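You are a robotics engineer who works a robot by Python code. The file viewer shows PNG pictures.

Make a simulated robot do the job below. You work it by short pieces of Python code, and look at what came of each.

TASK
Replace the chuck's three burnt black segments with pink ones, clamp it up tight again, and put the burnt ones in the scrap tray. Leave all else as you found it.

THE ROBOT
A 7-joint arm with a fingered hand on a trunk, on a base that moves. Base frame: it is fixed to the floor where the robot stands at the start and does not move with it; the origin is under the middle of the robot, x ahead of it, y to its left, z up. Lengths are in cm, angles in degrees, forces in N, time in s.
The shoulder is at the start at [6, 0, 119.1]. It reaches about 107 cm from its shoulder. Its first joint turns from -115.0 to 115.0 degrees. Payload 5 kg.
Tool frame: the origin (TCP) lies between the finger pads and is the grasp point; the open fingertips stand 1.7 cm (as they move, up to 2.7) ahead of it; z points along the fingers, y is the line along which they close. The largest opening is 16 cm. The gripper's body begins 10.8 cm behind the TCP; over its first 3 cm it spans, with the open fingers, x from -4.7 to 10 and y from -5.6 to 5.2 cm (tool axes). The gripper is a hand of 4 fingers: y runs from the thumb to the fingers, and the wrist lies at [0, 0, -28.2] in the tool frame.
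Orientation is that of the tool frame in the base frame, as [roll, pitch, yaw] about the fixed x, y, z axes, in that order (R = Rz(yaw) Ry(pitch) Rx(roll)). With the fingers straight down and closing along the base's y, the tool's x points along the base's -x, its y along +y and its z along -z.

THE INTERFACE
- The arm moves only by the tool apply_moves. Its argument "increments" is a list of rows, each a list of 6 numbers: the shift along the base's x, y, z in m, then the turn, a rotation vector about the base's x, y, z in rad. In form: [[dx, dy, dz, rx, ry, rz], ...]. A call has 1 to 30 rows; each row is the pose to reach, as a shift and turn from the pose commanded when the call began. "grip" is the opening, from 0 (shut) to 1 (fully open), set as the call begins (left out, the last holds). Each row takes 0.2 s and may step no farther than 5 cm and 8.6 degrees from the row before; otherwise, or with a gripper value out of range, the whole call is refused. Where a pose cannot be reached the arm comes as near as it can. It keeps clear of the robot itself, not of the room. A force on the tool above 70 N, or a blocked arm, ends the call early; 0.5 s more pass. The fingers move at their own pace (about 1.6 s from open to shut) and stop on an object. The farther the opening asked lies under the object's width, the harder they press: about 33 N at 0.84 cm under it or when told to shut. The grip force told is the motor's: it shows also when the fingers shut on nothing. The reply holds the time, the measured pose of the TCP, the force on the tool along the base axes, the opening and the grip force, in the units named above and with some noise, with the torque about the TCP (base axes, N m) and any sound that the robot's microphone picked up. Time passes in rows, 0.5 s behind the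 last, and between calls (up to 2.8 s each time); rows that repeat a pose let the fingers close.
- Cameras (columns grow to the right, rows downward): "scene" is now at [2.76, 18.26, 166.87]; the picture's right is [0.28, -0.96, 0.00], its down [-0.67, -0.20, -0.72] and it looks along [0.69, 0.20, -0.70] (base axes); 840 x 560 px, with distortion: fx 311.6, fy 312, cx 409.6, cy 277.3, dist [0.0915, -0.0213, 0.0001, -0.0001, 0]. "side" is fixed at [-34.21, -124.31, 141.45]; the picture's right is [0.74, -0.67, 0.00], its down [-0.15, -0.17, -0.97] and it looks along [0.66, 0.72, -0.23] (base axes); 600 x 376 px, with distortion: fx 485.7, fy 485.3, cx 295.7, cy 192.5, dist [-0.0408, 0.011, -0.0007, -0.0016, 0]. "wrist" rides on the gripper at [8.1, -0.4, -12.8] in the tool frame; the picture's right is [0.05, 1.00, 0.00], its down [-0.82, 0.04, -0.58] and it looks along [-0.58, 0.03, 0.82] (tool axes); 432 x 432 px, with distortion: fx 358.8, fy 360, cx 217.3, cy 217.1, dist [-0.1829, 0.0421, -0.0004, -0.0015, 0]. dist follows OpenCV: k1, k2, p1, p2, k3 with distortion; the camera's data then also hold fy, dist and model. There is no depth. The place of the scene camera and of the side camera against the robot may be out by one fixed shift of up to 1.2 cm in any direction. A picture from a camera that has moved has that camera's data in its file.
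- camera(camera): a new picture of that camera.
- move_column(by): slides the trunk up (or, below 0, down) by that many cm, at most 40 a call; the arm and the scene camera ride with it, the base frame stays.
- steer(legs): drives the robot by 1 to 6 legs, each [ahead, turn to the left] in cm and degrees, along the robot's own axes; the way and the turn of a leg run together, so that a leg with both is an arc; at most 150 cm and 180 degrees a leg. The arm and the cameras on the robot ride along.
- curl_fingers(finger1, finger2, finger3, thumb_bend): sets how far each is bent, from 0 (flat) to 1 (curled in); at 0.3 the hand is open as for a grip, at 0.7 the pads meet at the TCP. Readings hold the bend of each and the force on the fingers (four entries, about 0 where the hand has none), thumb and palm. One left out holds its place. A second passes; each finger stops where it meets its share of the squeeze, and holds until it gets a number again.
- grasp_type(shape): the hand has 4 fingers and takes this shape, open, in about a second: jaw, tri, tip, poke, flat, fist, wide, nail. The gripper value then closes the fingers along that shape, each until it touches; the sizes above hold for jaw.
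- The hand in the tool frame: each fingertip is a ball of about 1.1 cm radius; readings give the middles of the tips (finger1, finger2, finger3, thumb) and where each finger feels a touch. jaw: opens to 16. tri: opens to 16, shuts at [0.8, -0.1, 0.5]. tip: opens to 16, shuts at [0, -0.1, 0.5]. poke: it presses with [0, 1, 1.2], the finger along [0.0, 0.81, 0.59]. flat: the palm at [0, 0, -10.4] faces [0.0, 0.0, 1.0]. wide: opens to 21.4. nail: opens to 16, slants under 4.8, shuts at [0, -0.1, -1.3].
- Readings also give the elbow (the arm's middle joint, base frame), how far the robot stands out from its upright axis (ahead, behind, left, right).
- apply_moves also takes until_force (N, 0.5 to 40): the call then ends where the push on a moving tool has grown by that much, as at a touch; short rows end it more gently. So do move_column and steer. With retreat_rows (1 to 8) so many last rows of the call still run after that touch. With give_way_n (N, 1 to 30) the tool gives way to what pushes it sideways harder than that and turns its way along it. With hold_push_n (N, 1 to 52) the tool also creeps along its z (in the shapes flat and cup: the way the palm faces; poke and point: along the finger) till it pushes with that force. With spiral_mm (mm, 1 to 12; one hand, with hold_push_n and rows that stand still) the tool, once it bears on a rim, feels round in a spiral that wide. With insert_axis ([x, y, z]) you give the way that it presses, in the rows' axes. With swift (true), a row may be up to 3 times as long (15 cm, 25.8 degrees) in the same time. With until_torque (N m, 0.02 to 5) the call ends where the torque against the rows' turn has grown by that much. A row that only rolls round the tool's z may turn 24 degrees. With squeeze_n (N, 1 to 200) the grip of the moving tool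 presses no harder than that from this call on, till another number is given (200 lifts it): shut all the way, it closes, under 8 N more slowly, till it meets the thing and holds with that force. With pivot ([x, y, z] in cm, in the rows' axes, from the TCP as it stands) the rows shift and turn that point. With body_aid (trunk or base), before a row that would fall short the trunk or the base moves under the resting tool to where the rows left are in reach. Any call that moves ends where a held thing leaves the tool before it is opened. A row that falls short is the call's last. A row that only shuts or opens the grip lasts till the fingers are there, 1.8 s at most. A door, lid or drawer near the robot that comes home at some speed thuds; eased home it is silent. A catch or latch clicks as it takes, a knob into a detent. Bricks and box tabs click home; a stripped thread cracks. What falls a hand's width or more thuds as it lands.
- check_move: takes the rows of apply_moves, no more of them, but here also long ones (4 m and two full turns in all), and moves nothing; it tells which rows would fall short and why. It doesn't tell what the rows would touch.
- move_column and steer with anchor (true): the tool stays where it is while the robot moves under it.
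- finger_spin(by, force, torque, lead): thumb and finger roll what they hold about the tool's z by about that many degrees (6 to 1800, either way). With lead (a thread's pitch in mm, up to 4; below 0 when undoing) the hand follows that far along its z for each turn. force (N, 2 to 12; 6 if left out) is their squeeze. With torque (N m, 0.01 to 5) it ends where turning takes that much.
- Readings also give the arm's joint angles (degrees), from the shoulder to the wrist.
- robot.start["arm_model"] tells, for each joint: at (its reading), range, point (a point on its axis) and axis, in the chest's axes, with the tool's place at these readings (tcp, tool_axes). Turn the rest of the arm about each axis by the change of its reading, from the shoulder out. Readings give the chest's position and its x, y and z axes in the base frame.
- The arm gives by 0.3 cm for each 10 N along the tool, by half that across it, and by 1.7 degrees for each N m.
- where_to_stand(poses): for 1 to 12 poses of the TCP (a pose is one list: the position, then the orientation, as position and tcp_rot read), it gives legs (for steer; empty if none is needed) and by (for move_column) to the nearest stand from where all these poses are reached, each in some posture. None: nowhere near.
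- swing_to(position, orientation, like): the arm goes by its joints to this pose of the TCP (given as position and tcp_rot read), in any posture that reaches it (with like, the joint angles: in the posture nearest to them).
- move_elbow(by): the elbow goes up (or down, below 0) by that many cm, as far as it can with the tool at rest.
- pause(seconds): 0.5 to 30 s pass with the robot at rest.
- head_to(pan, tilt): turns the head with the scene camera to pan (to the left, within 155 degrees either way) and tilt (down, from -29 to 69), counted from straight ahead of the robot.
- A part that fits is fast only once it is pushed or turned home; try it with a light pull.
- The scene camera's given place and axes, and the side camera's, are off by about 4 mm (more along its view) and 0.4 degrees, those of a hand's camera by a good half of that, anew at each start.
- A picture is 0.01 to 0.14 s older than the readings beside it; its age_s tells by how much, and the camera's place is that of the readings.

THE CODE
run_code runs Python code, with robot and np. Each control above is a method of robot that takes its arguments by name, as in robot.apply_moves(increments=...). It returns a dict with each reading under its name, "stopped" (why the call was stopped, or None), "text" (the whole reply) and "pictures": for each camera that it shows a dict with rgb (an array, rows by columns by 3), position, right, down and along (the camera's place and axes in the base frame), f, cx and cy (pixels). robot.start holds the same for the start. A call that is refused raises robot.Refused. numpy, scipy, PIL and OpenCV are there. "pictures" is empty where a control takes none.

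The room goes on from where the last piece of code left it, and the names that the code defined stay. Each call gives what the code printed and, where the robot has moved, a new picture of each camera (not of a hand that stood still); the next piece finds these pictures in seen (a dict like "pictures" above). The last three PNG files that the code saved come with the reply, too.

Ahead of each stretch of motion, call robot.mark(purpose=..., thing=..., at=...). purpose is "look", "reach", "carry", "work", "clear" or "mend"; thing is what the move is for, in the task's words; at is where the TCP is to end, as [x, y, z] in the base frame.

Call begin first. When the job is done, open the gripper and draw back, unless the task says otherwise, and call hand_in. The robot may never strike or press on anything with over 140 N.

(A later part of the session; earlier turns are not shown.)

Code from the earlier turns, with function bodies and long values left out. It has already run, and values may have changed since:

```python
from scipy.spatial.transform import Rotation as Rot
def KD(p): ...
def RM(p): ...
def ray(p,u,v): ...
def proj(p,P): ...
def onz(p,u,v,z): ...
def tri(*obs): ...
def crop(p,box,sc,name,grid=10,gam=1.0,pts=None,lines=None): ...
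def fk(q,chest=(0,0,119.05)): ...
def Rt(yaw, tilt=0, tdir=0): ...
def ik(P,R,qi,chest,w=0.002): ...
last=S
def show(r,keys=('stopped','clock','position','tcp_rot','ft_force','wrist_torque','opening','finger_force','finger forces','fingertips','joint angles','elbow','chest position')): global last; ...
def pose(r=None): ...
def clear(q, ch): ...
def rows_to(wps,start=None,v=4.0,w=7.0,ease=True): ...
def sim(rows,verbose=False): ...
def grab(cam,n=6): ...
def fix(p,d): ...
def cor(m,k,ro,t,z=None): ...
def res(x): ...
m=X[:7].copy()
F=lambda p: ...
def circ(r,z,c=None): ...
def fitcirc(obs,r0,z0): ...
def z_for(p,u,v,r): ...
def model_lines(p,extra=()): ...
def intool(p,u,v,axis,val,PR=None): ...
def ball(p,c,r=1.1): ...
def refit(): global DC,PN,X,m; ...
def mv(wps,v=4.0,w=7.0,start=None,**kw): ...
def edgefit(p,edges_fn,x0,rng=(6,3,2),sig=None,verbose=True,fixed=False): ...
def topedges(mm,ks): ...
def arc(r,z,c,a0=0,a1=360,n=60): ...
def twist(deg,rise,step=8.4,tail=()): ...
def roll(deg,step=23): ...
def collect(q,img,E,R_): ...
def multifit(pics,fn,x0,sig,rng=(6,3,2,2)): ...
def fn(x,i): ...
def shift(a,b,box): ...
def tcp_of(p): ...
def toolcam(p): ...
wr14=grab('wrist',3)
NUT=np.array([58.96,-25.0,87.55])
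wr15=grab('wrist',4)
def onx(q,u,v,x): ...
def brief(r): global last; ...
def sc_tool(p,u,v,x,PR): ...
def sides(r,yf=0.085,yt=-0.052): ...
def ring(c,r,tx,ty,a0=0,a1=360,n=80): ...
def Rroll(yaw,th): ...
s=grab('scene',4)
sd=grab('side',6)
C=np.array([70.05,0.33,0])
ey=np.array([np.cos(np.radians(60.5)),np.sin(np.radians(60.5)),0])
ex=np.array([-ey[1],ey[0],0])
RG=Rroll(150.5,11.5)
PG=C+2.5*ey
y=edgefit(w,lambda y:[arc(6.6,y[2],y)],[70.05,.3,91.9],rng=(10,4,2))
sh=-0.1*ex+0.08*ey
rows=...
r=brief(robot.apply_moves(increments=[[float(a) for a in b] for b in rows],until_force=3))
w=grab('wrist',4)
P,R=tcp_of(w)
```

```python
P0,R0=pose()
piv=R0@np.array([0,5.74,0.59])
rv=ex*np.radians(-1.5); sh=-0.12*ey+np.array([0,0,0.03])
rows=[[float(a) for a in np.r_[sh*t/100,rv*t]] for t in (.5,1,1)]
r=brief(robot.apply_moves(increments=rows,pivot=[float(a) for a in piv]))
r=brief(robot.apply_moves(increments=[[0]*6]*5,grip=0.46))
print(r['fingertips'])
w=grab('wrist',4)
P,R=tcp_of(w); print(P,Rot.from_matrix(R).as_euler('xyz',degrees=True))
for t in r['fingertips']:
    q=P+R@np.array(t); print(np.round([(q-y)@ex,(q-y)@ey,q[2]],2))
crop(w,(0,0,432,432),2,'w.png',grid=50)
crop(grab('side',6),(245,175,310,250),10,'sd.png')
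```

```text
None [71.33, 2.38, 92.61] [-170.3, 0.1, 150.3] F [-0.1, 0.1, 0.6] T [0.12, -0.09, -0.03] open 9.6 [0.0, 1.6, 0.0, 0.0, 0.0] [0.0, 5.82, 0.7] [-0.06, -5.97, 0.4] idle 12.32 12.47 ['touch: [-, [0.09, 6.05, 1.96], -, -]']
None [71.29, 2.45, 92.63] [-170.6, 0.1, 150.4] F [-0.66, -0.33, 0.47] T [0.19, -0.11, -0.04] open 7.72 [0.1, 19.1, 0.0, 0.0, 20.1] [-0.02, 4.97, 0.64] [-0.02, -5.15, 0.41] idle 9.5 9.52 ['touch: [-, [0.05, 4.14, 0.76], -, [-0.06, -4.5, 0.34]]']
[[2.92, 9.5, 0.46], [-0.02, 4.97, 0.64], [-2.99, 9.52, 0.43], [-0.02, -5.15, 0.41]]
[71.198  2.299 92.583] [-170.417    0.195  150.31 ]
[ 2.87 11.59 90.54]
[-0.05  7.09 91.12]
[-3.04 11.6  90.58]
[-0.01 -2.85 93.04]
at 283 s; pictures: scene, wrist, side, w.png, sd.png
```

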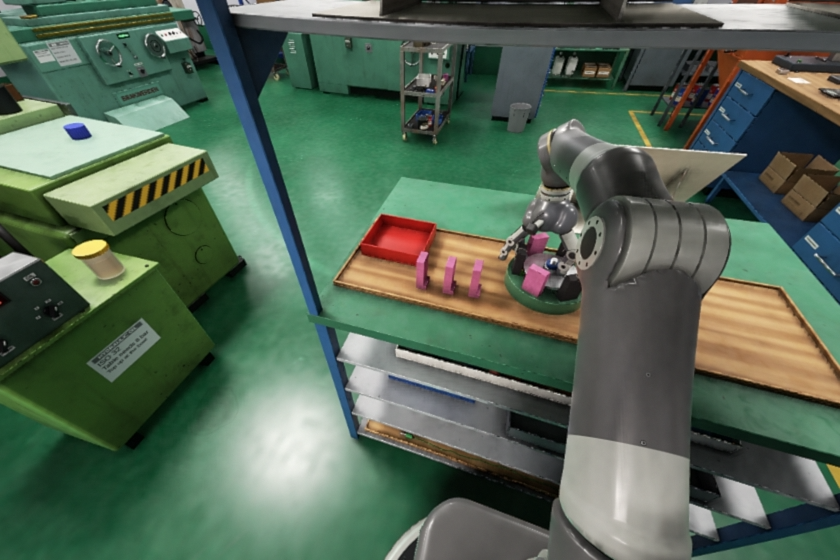

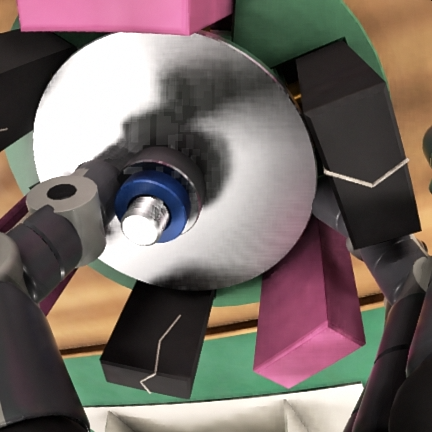

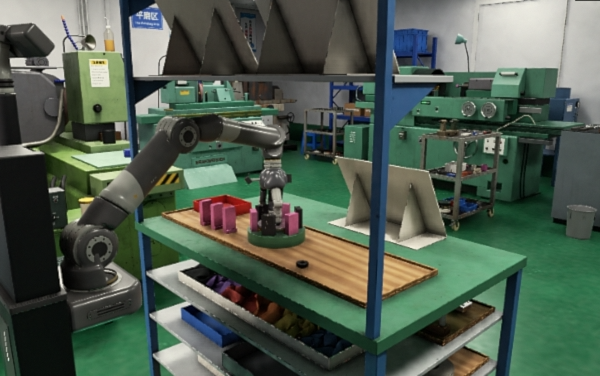

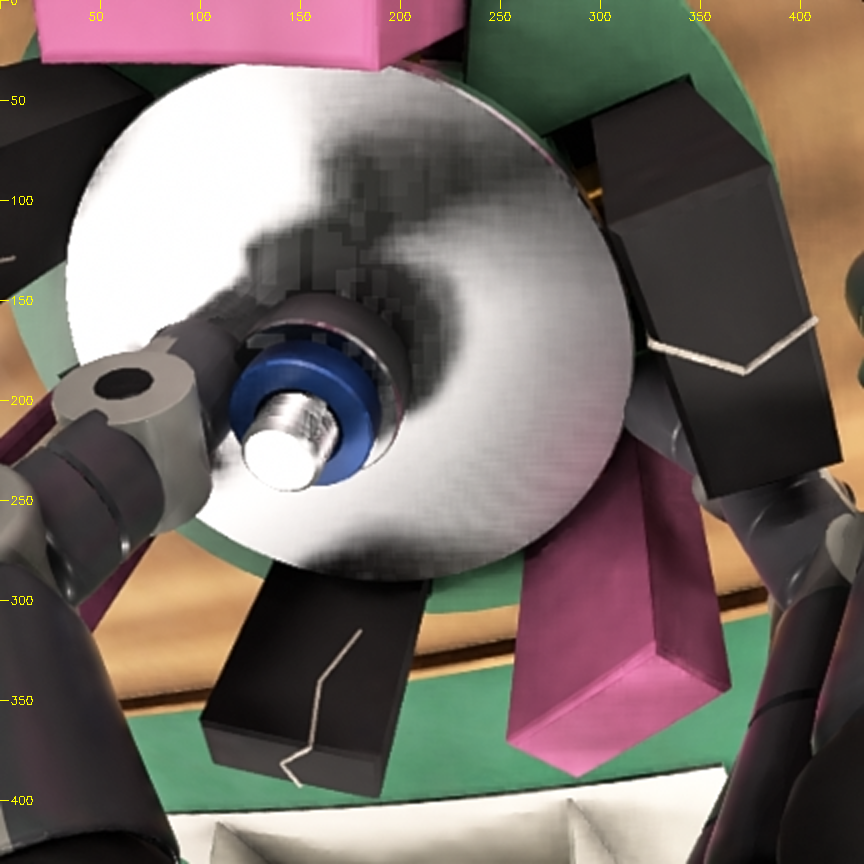

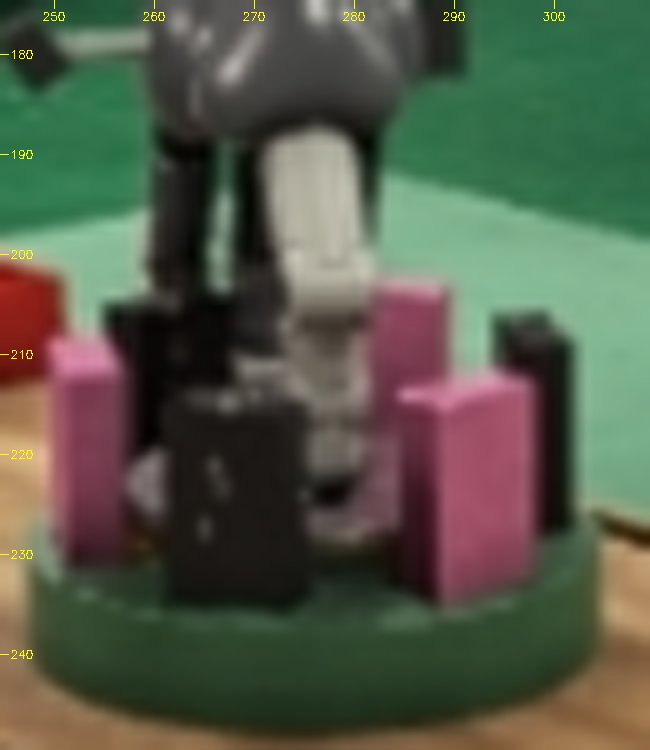

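```python
robot.mark(purpose='carry',thing='clamp disc',at=[72,-23,89.5])
r=brief(robot.apply_moves(increments=[[0]*6]*3,grip=0.40))
print(r['fingertips'],r['finger_force'])
rows=[[0,0,d/100,0,0,0] for d in (0.15,0.3,0.5,0.7,0.7,0.7)]
r=brief(robot.apply_moves(increments=rows))
print(r['fingertips'],r['finger_force'])
w=grab('wrist',4)
P,R=tcp_of(w); print(P,Rot.from_matrix(R).as_euler('xyz',degrees=True))
y2=edgefit(w,lambda y:[arc(6.6,y[2],y)],[70.05,.3,92.1],rng=(10,4,2))
for t in r['fingertips']:
    q=P+R@np.array(t); print(np.round([(q-y)@ex,(q-y)@ey,q[2]],2))
crop(w,(0,0,432,432),2,'w.png',grid=50)
crop(grab('side',6),(245,175,310,250),10,'sd.png')
```

```text
None [71.28, 2.46, 92.68] [-170.0, 0.0, 150.4] F [0.21, 0.29, 1.41] T [-0.07, 0.04, -0.03] open 9.09 [0.0, 29.4, 0.1, 0.0, 40.6] [0.04, 4.94, 0.56] [-0.02, -5.15, 0.41] idle 9.52 9.55 ['touch: [-, [0.05, 4.22, 0.76], -, [-0.1, -4.82, 0.78]]']
[[2.97, 9.52, 0.49], [0.04, 4.94, 0.56], [-2.98, 9.55, 0.48], [-0.02, -5.15, 0.41]] 32.8
None [71.4, 2.35, 93.09] [-170.5, 0.0, 150.4] F [-1.51, 0.46, -9.73] T [0.22, -0.15, -0.03] open 8.86 [0.0, 29.3, 0.1, 0.1, 30.2] [-0.04, 4.76, 0.66] [0.03, -5.07, 0.39] idle 9.41 9.46 ['touch: [-, [0.02, 4.24, 0.71], -, [0.04, -4.38, 0.45]]']
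[[3.03, 9.41, 0.53], [-0.04, 4.76, 0.66], [-2.99, 9.46, 0.5], [0.03, -5.07, 0.39]] 32.6
[71.227  2.417 92.816] [-170.525    0.168  150.439]
edgefit [70.116  0.278 92.021] n 48 / 59 med 0.28
[ 3.04 11.61 90.73]
[-0.02  7.   91.38]
[-2.98 11.65 90.77]
[ 0.06 -2.66 93.27]
at 285 s; pictures: scene, wrist, side, w.png, sd.png
```

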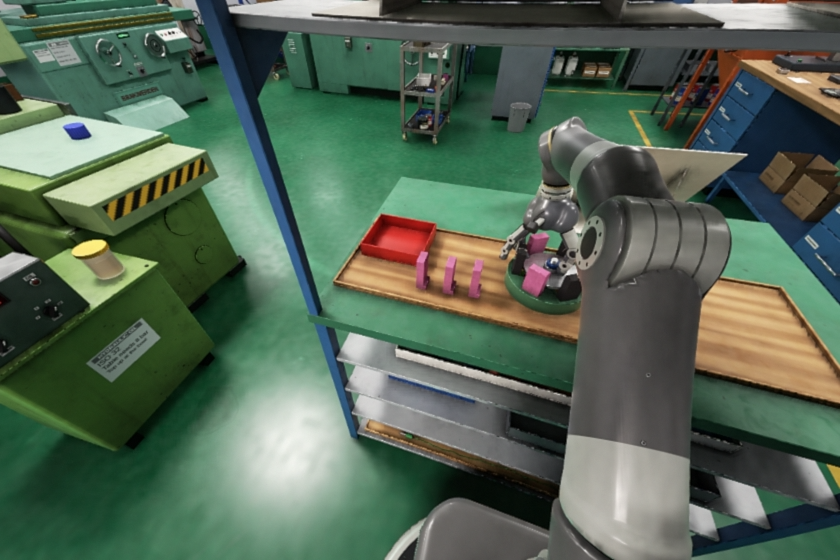

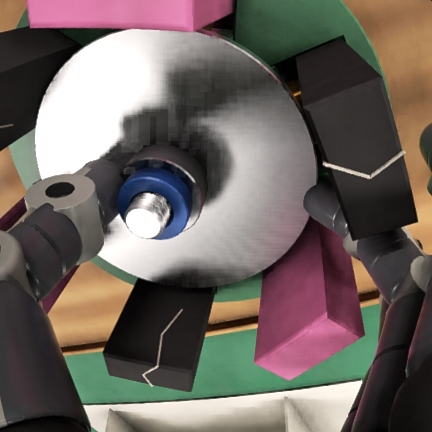

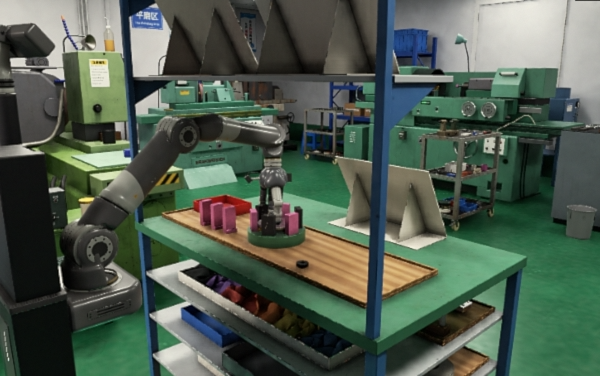

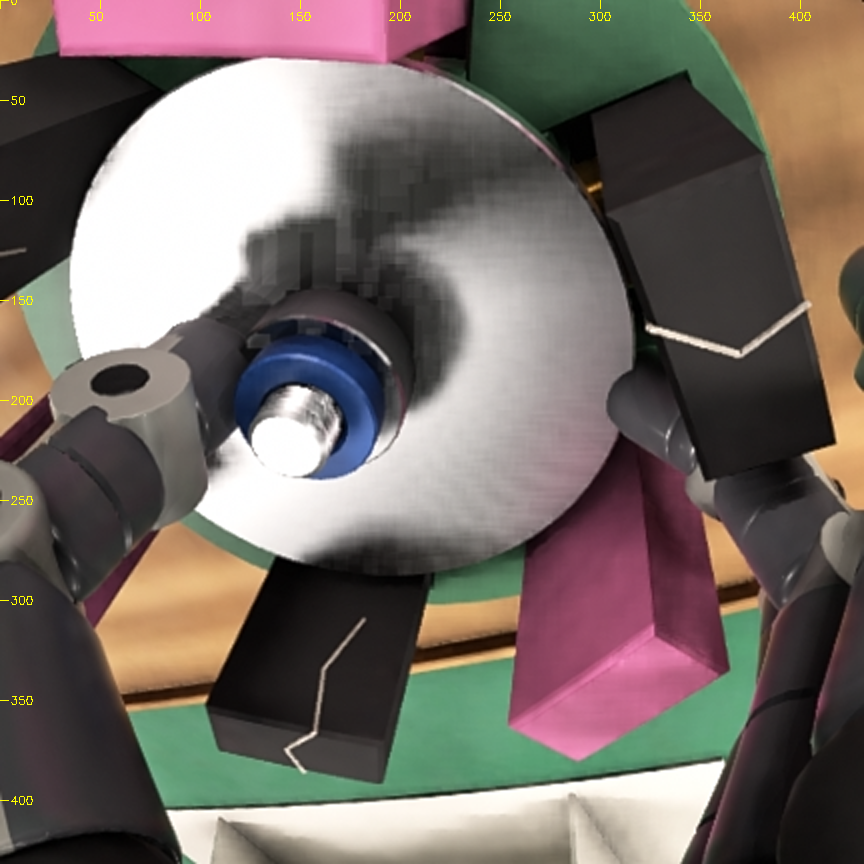

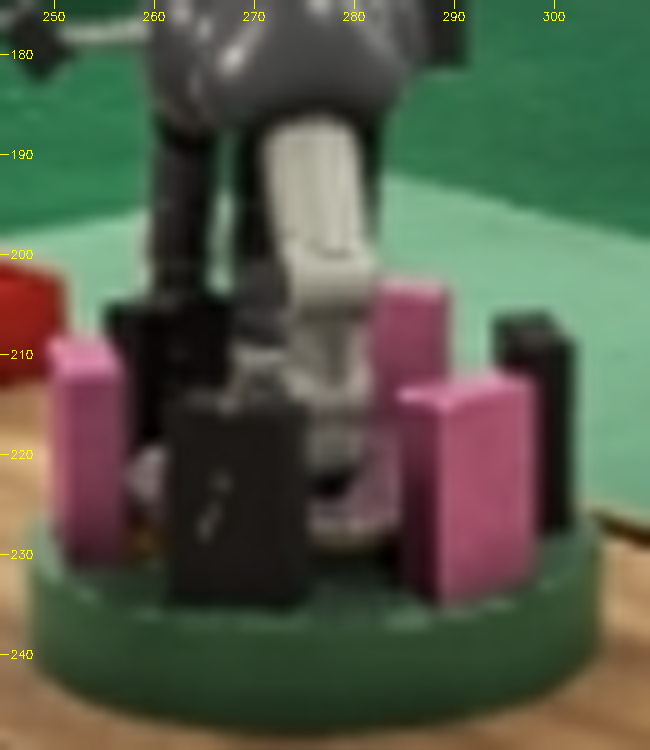

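```python
rows=[[0,0,d/100,0,0,0] for d in (0.2,0.45,0.7,1.0,1.0,1.0)]
r=brief(robot.apply_moves(increments=rows,until_force=8))
print(r['fingertips'],r['finger_force'])
w=grab('wrist',4)
P,R=tcp_of(w); print(P,Rot.from_matrix(R).as_euler('xyz',degrees=True))
y2=edgefit(w,lambda y:[arc(6.6,y[2],y)],[70.1,.3,92.9],rng=(14,4,2))
for t in r['fingertips']:
    q=P+R@np.array(t); print(np.round([(q-y)@ex,(q-y)@ey,q[2]],2))
crop(w,(0,0,432,432),2,'w.png',grid=50)
crop(grab('side',6),(245,175,310,250),10,'sd.png')
crop(grab('scene',4),(500,226,606,320),8,'s.png')
```

```text
None [71.4, 2.37, 93.98] [-170.5, 0.1, 150.4] F [-0.28, 0.69, -9.85] T [0.23, -0.16, 0.02] open 8.86 [0.0, 30.1, 0.1, 0.0, 29.6] [-0.05, 4.76, 0.62] [0.03, -5.07, 0.39] idle 9.41 9.46 ['touch: [-, [-0.03, 4.29, 0.67], -, [0.02, -4.32, 0.45]]']
[[3.03, 9.41, 0.53], [-0.05, 4.76, 0.62], [-2.99, 9.46, 0.5], [0.03, -5.07, 0.39]] 33.4
[71.285  2.487 93.838] [-170.482    0.247  150.511]
edgefit [70.141  0.363 92.957] n 48 / 59 med 0.43
[ 3.03 11.69 91.75]
[-0.05  7.09 92.44]
[-2.99 11.75 91.79]
[ 0.04 -2.57 94.29]
at 287 s; pictures: scene, wrist, side, w.png, sd.png, s.png
```

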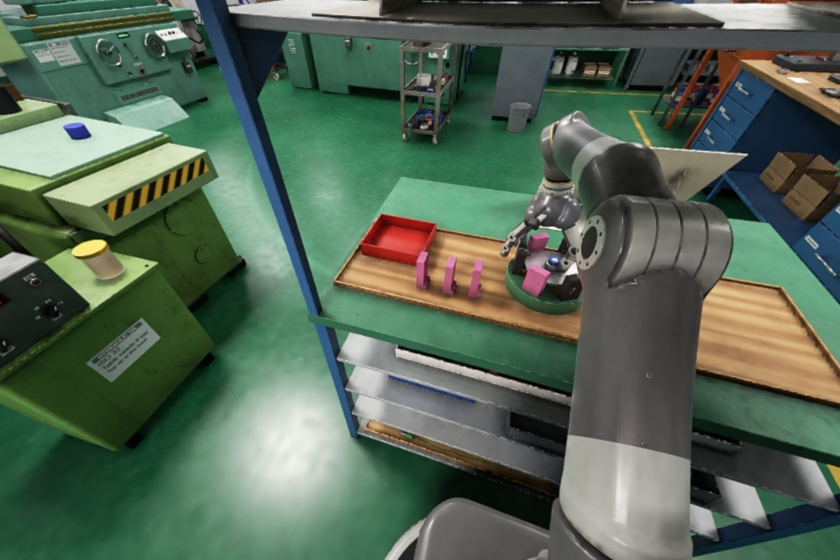

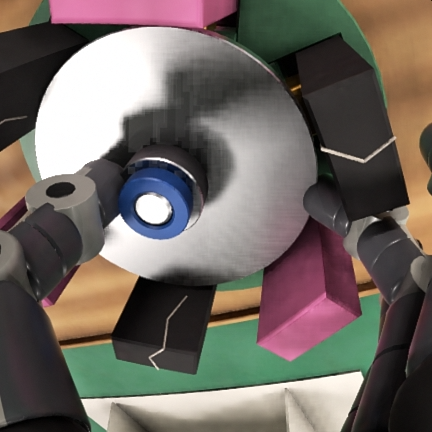

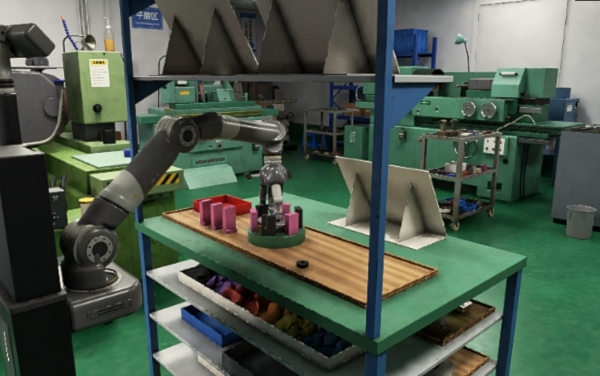

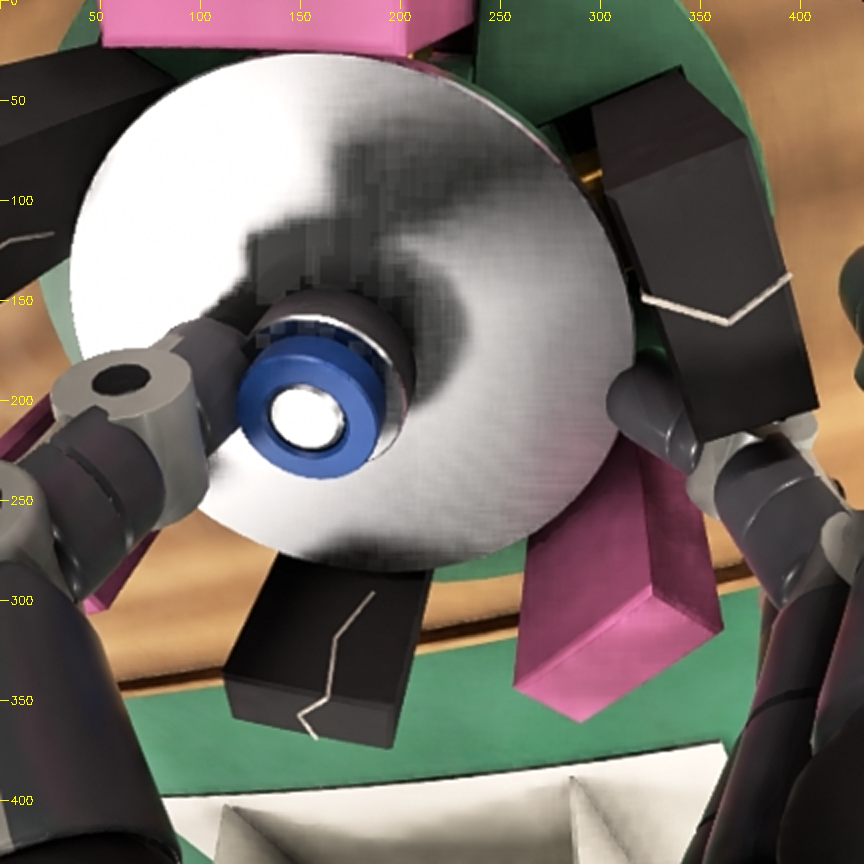

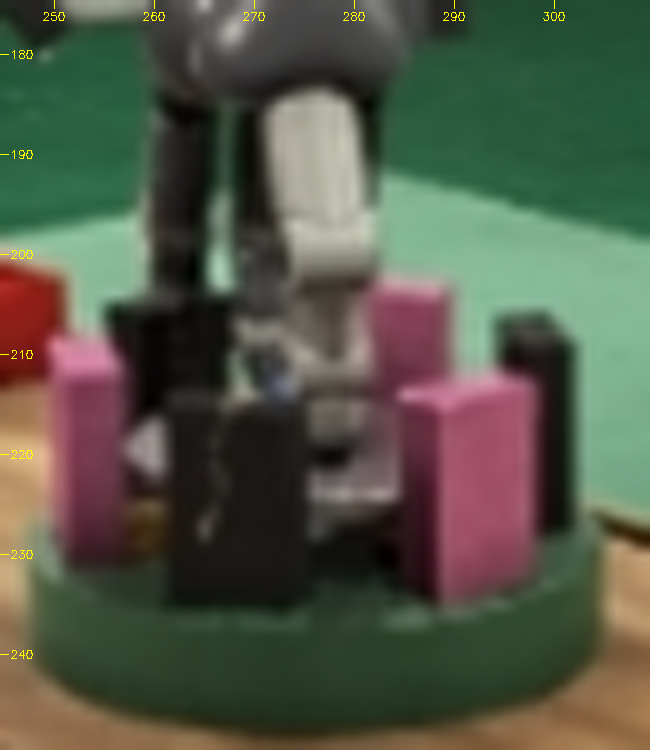

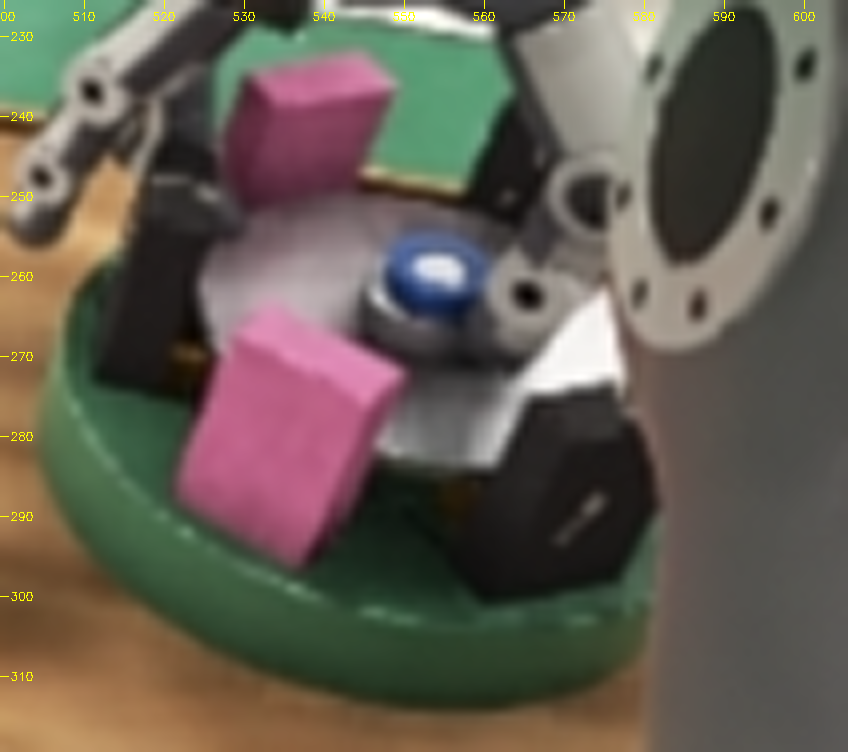

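```python
disc_tool0=R.T@(np.array(y2)-P); print('disc in tool',disc_tool0)
RDISC=R.copy()
ds=[0.3,0.7,1.2,1.8,2.4,3.0,3.6,4.2,4.8,5.4,6.0,6.6,7.1,7.5,7.7,7.7]
rows=[[0,0,d/100,0,0,0] for d in ds]
sim(rows)
r=brief(robot.apply_moves(increments=rows,until_force=7))
print(r['fingertips'],r['finger_force'])
w=grab('wrist',4)
P,R=tcp_of(w); print(P,Rot.from_matrix(R).as_euler('xyz',degrees=True))
g=P+R@disc_tool0
y3=edgefit(w,lambda y:[arc(6.6,y[2],y)],g,rng=(14,4,2)); print('disc in tool',R.T@(y3-P))
crop(w,(0,0,432,432),2,'w.png',grid=50)
crop(grab('side',6),(245,165,310,250),10,'sd.png')
crop(grab('scene',4),(500,216,606,320),8,'s.png')
```

```text
disc in tool [-0.046 -2.233  1.268]
n 16 end q [ -5.  41.   1.  48. -48. 118. -95.] max err 0.0 min shelf gap 7.6
None [71.33, 2.44, 101.97] [-170.2, 0.1, 150.4] F [-1.4, -0.1, -10.3] T [0.19, -0.1, 0.0] open 8.86 [0.0, 29.7, 0.0, 0.0, 29.2] [-0.05, 4.76, 0.62] [0.03, -5.07, 0.39] idle 9.41 9.46 ['touch: [-, [-0.01, 4.14, 0.69], -, [0.06, -4.31, 0.49]]']
[[3.03, 9.41, 0.53], [-0.05, 4.76, 0.62], [-2.99, 9.46, 0.5], [0.03, -5.07, 0.39]] 33.3
[ 71.235   2.4   102.074] [-170.083    0.13   150.481]
edgefit [ 70.069   0.238 101.06 ] n 43 / 59 med 0.47
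disc in tool [-0.048 -2.244  1.423]
at 291 s; pictures: scene, wrist, side, w.png, sd.png, s.png
```

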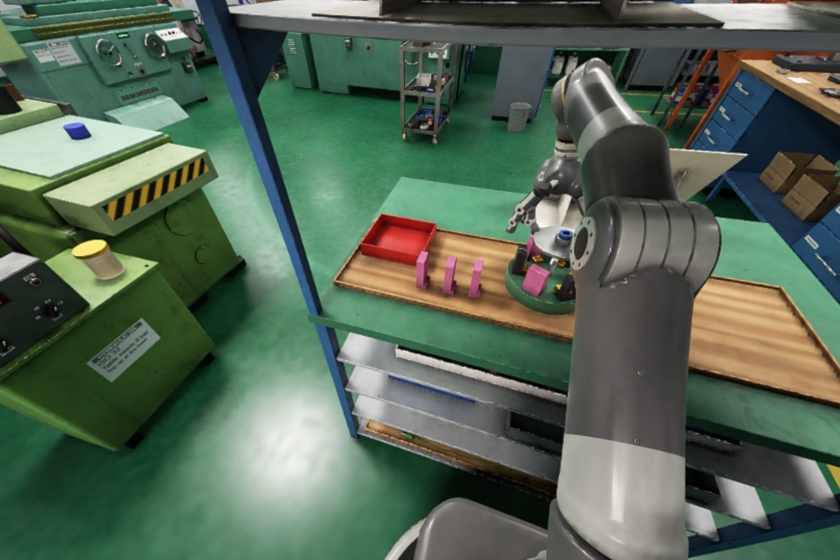

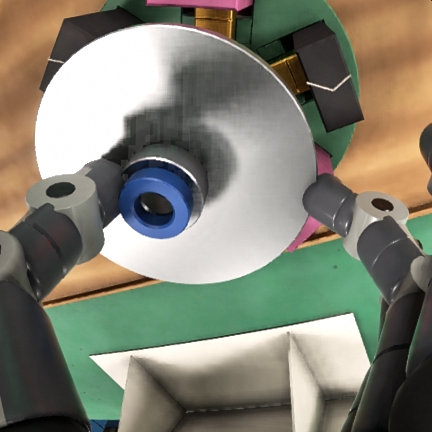

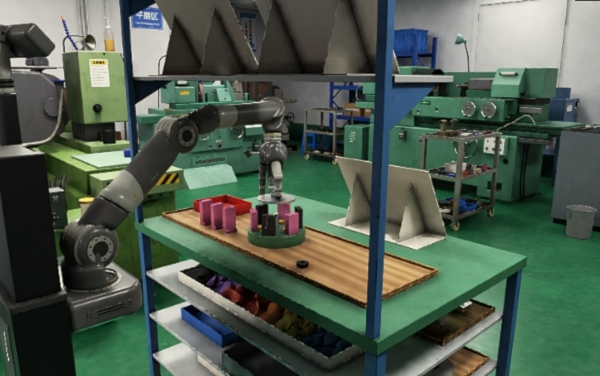

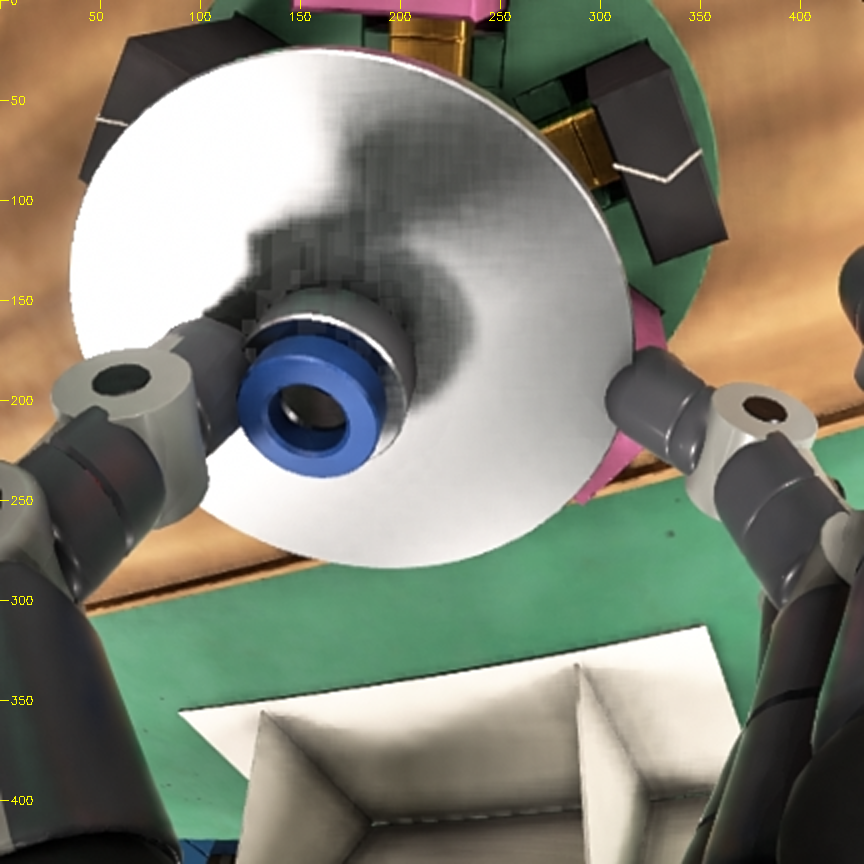

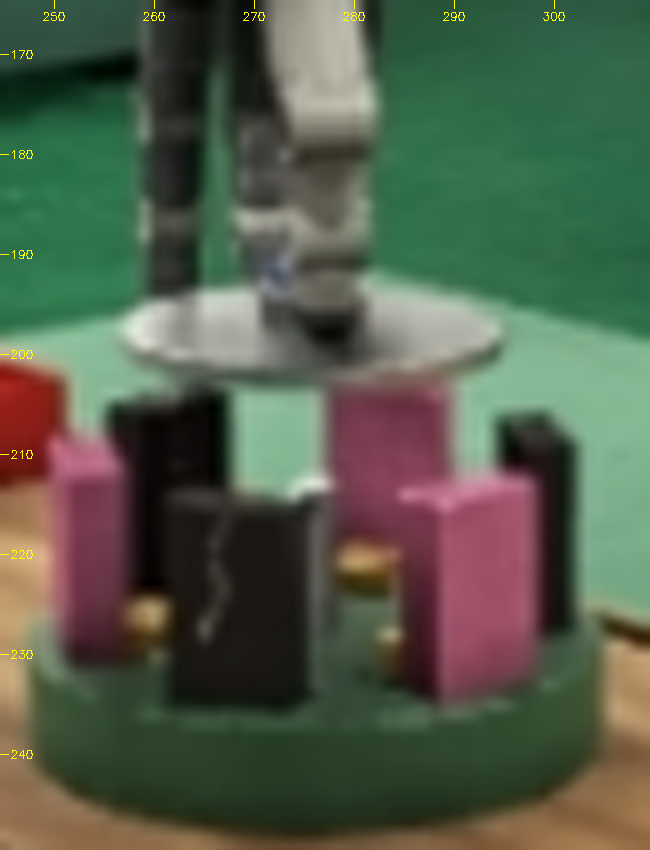

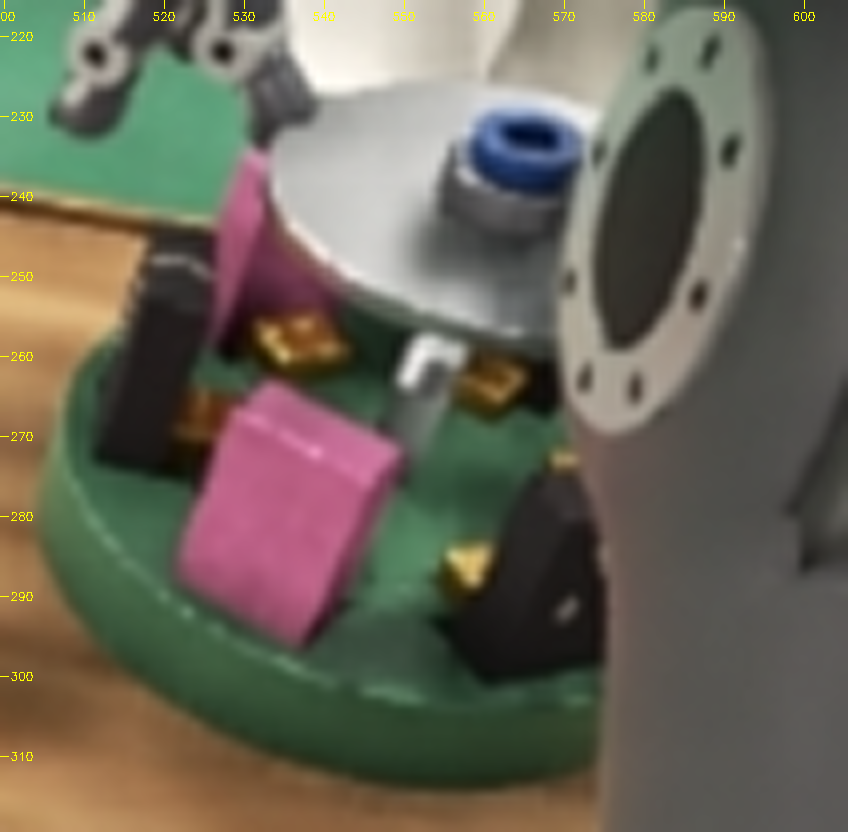

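```python
for n in ['wr13','wr14','wr15','wr16','wr17']:
    p=globals()[n]; print(n,tcp_of(p)[0].round(1),Rot.from_matrix(tcp_of(p)[1]).as_euler('xyz',degrees=True).round(0))
print(NUT)
sd=grab('side',8)
crop(sd,(270,235,450,315),6,'sd.png')
crop(wr14,(0,0,432,432),2,'a.png',grid=50)
crop(wr15,(0,0,432,432),2,'b.png',grid=50)
```

```text
wr13 [ 59.  -24.9  87.6] [-180.   -0. -180.]
wr14 [ 59.  -25.   93.2] [-180.   -0. -180.]
wr15 [69.7  0.1 99.1] [180.  -0. 151.]
wr16 [69.9  0.1 93.9] [180.  -0. 150.]
wr17 [69.5 -0.4 94.1] [-180.    0.  150.]
[ 58.96 -25.    87.55]
at 291 s; pictures: sd.png, a.png, b.png
```

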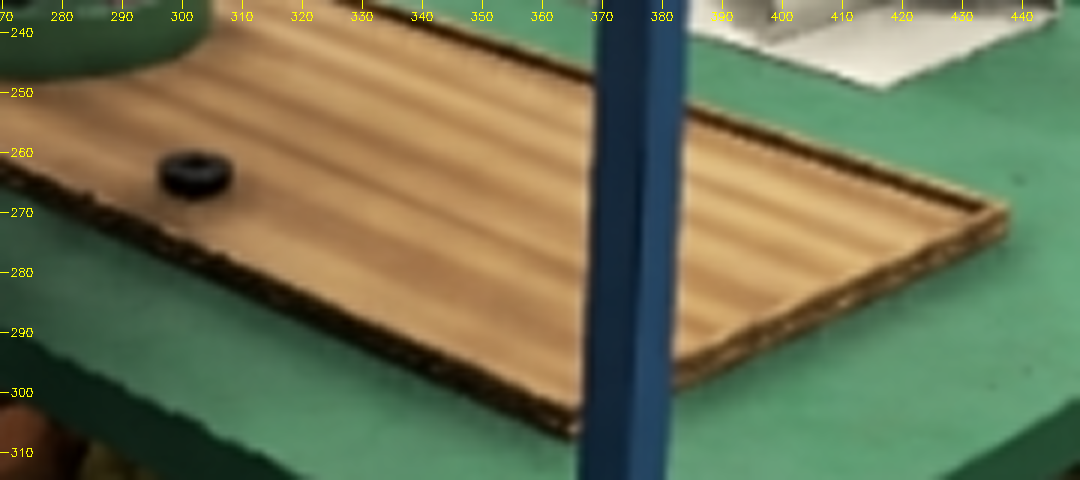

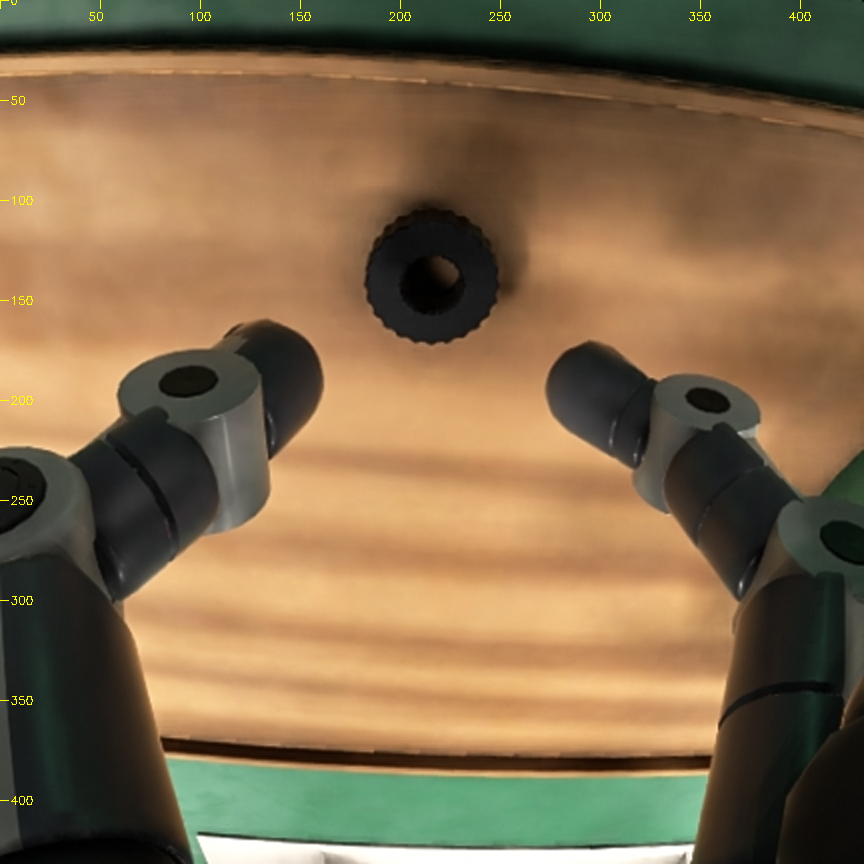

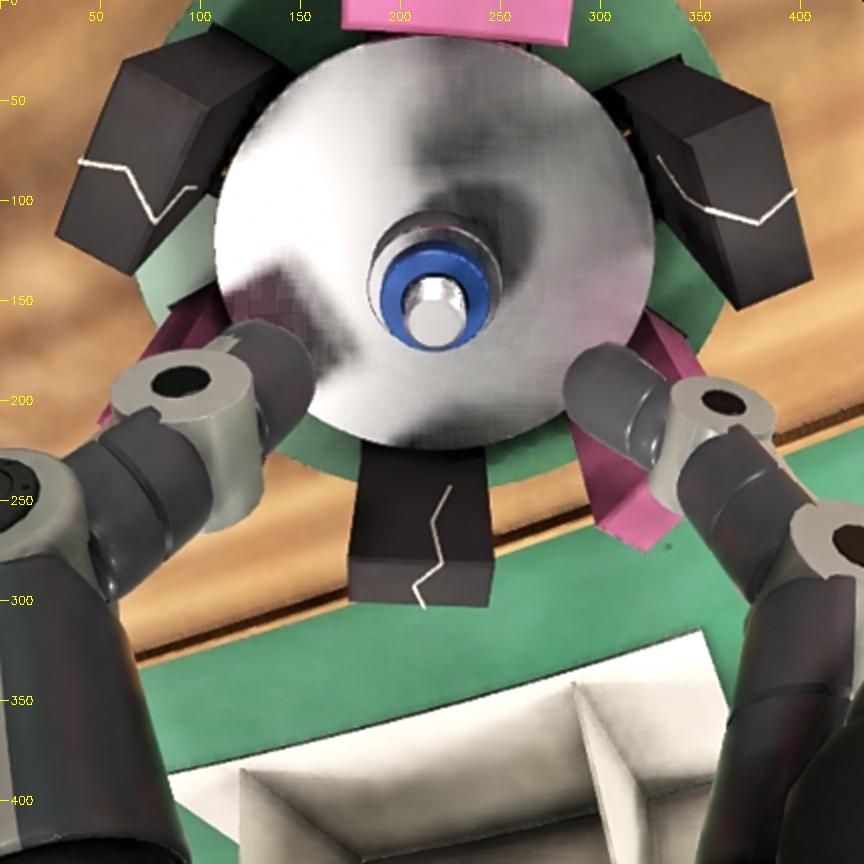

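```python
nc=onz(F(wr14),215.5,138.5,87.0); print(nc)
nf=edgefit(wr14,lambda y:[arc(1.86,y[2],y)],[nc[0],nc[1],87.0],rng=(5,3,2),sig=[1,1,.05])
NUT2=np.array([nf[0],nf[1],87.0])
RP=Rroll(135,9.8); dt=np.array([-0.048,-2.244,1.38])
PP=NUT2+[0,0,0.6]-RP@dt; print(PP)
robot.mark(purpose='carry',thing='clamp disc',at=[float(a) for a in PP])
P0,R0=pose()
mid=np.array([PP[0]+1.5,PP[1]+3.5,101.0])
Rm=Rroll(138,9.8)
rows=rows_to([(mid,Rm),(PP+[0,0,8.5],RP),(PP+[0,0,1.6],RP)],v=2.0,w=4); sim(rows)
r=brief(robot.apply_moves(increments=rows))
w=grab('wrist',4)
P,R=tcp_of(w); print(P,Rot.from_matrix(R).as_euler('xyz',degrees=True))
y3=edgefit(w,lambda y:[arc(6.6,y[2],y)],P+R@dt,rng=(14,4,2)); print('disc in tool',R.T@(y3-P))
crop(w,(0,0,432,432),2,'w.png',grid=50)
crop(grab('side',6),(270,225,335,290),10,'sd.png')
```

```text
[ 58.956 -25.026  87.   ]
edgefit [ 58.476 -25.029  88.266] n 55 / 59 med 0.7
[ 60.172 -23.265  88.578]
n 21 end q [ 17.  31.  -4.  83. -32.  84. -86.] max err 0.0 min shelf gap 5.9
None [60.06, -23.35, 90.13] [-170.3, 0.0, 135.3] F [0.0, -0.2, -9.1] T [0.16, -0.17, 0.02] open 8.86 [0.1, 29.7, 0.0, 0.0, 28.9] [-0.05, 4.76, 0.62] [0.03, -5.07, 0.39] idle 9.41 9.46 ['touch: [-, [-0.06, 4.2, 0.68], -, [0.02, -4.31, 0.3]]']
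[ 59.919 -23.419  90.12 ] [-170.317    0.08   135.34 ]
edgefit [ 58.25  -25.183  89.034] n 45 / 59 med 0.51
disc in tool [-0.051 -2.21   1.479]
at 296 s; pictures: scene, wrist, side, w.png, sd.png
```

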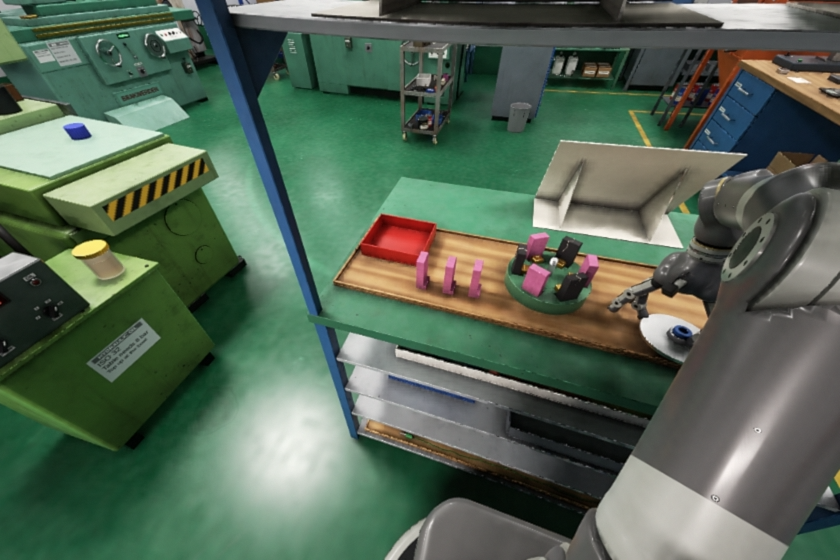

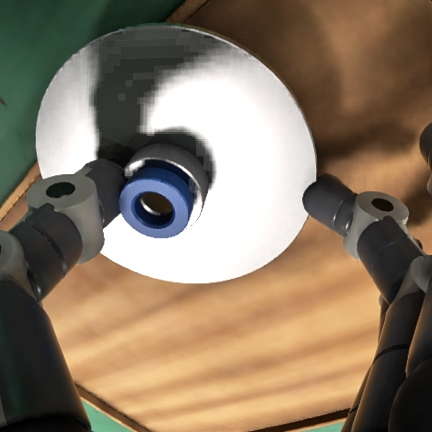

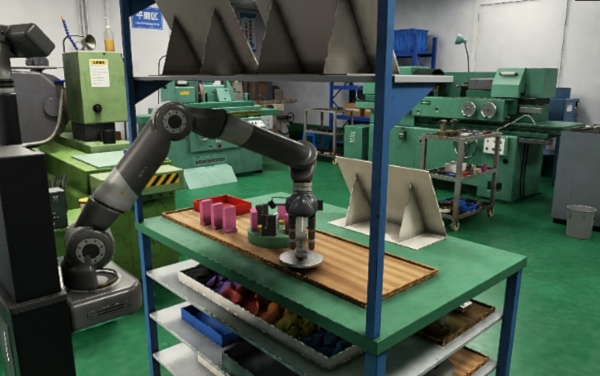

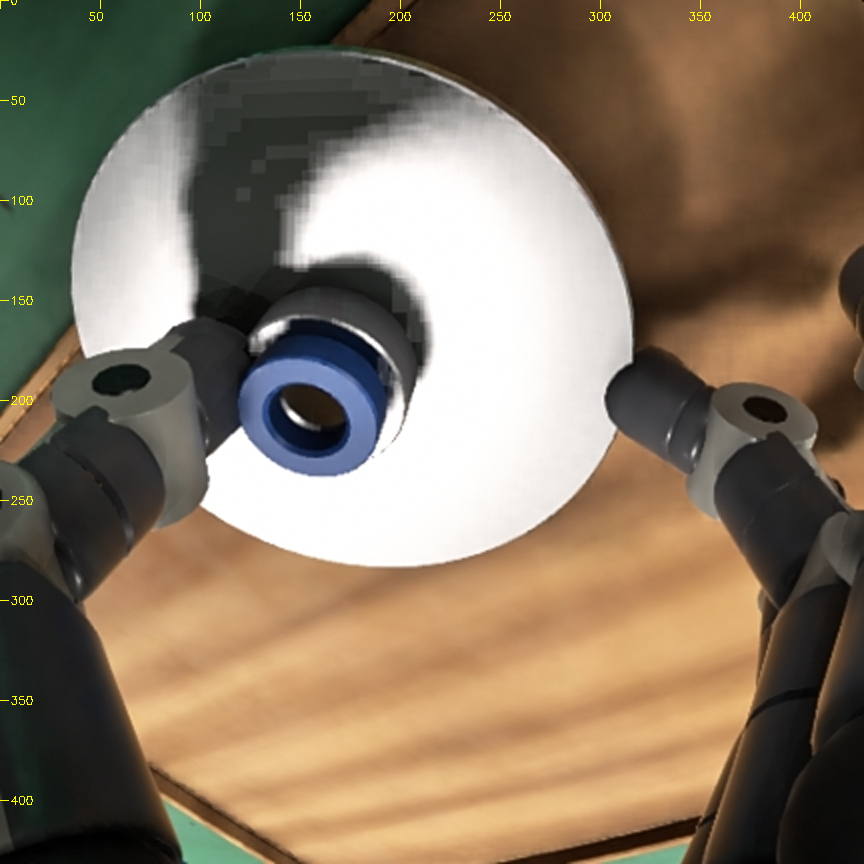

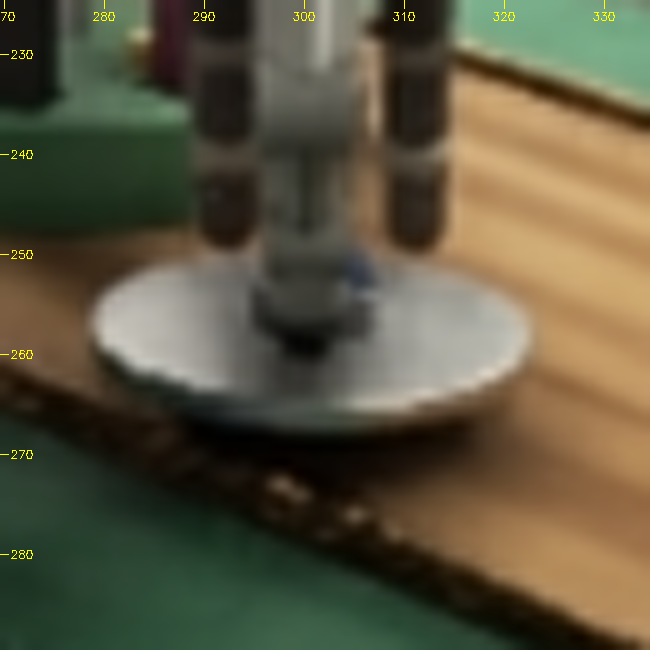

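```python
NUT2=np.array([58.96,-25.03,87.0])
r=brief(robot.curl_fingers(finger1=0,finger3=0)); print(r['fingertips'])
sh=np.array([0.75,0.15,0])
rows=[[float(a) for a in (sh*min(1,(i+1)/3)+[0,0,-d])/100]+[0,0,0] for i,d in enumerate([0.15,0.4,0.7,1.0,1.2,1.4,1.55,1.7,1.85,2.0])]
r=brief(robot.apply_moves(increments=rows,until_force=6))
print(r['fingertips'])
w=grab('wrist',4)
P,R=tcp_of(w); print(P,Rot.from_matrix(R).as_euler('xyz',degrees=True))
y3=edgefit(w,lambda y:[arc(6.6,y[2],y)],P+R@dt,rng=(14,4,2)); print('disc in tool',R.T@(y3-P))
crop(w,(0,0,432,432),2,'w.png',grid=50)
crop(grab('side',6),(270,225,335,290),10,'sd.png')
```

```text
None [60.28, -23.34, 90.27] [-169.9, 0.2, 135.3] F [0.15, 0.19, -2.94] T [0.02, 0.01, -0.01] open 13.21 [0.0, 0.1, 0.0, 0.0, 0.1] [-0.01, -0.07, -0.88] [-0.01, -1.9, -0.22] idle 12.37 12.62 []
[[2.99, 12.37, -1.38], [-0.01, -0.07, -0.88], [-3.06, 12.62, -1.6], [-0.01, -1.9, -0.22]]
stopped in row 4: the force on the tool changed by as much as was asked; the commanded pose now lies on the row's line, as far along as the tool got [60.85, -23.34, 89.91] [-169.8, 0.3, 135.3] F [-0.4, -0.1, 2.8] T [-0.07, 0.06, -0.01] open 13.24 [0.0, 0.0, 0.0, 0.0, 0.1] [-0.01, -0.07, -0.88] [-0.01, -1.9, -0.22] idle 12.37 12.62 []
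[[2.99, 12.37, -1.38], [-0.01, -0.07, -0.88], [-3.06, 12.62, -1.6], [-0.01, -1.9, -0.22]]
[ 60.688 -23.208  89.937] [-169.804    0.149  135.249]
edgefit [ 59.012 -24.825  89.027] n 5 / 59 med 0.29
disc in tool [ 0.054 -2.131  1.307]
at 300 s; pictures: scene, wrist, side, w.png, sd.png
```

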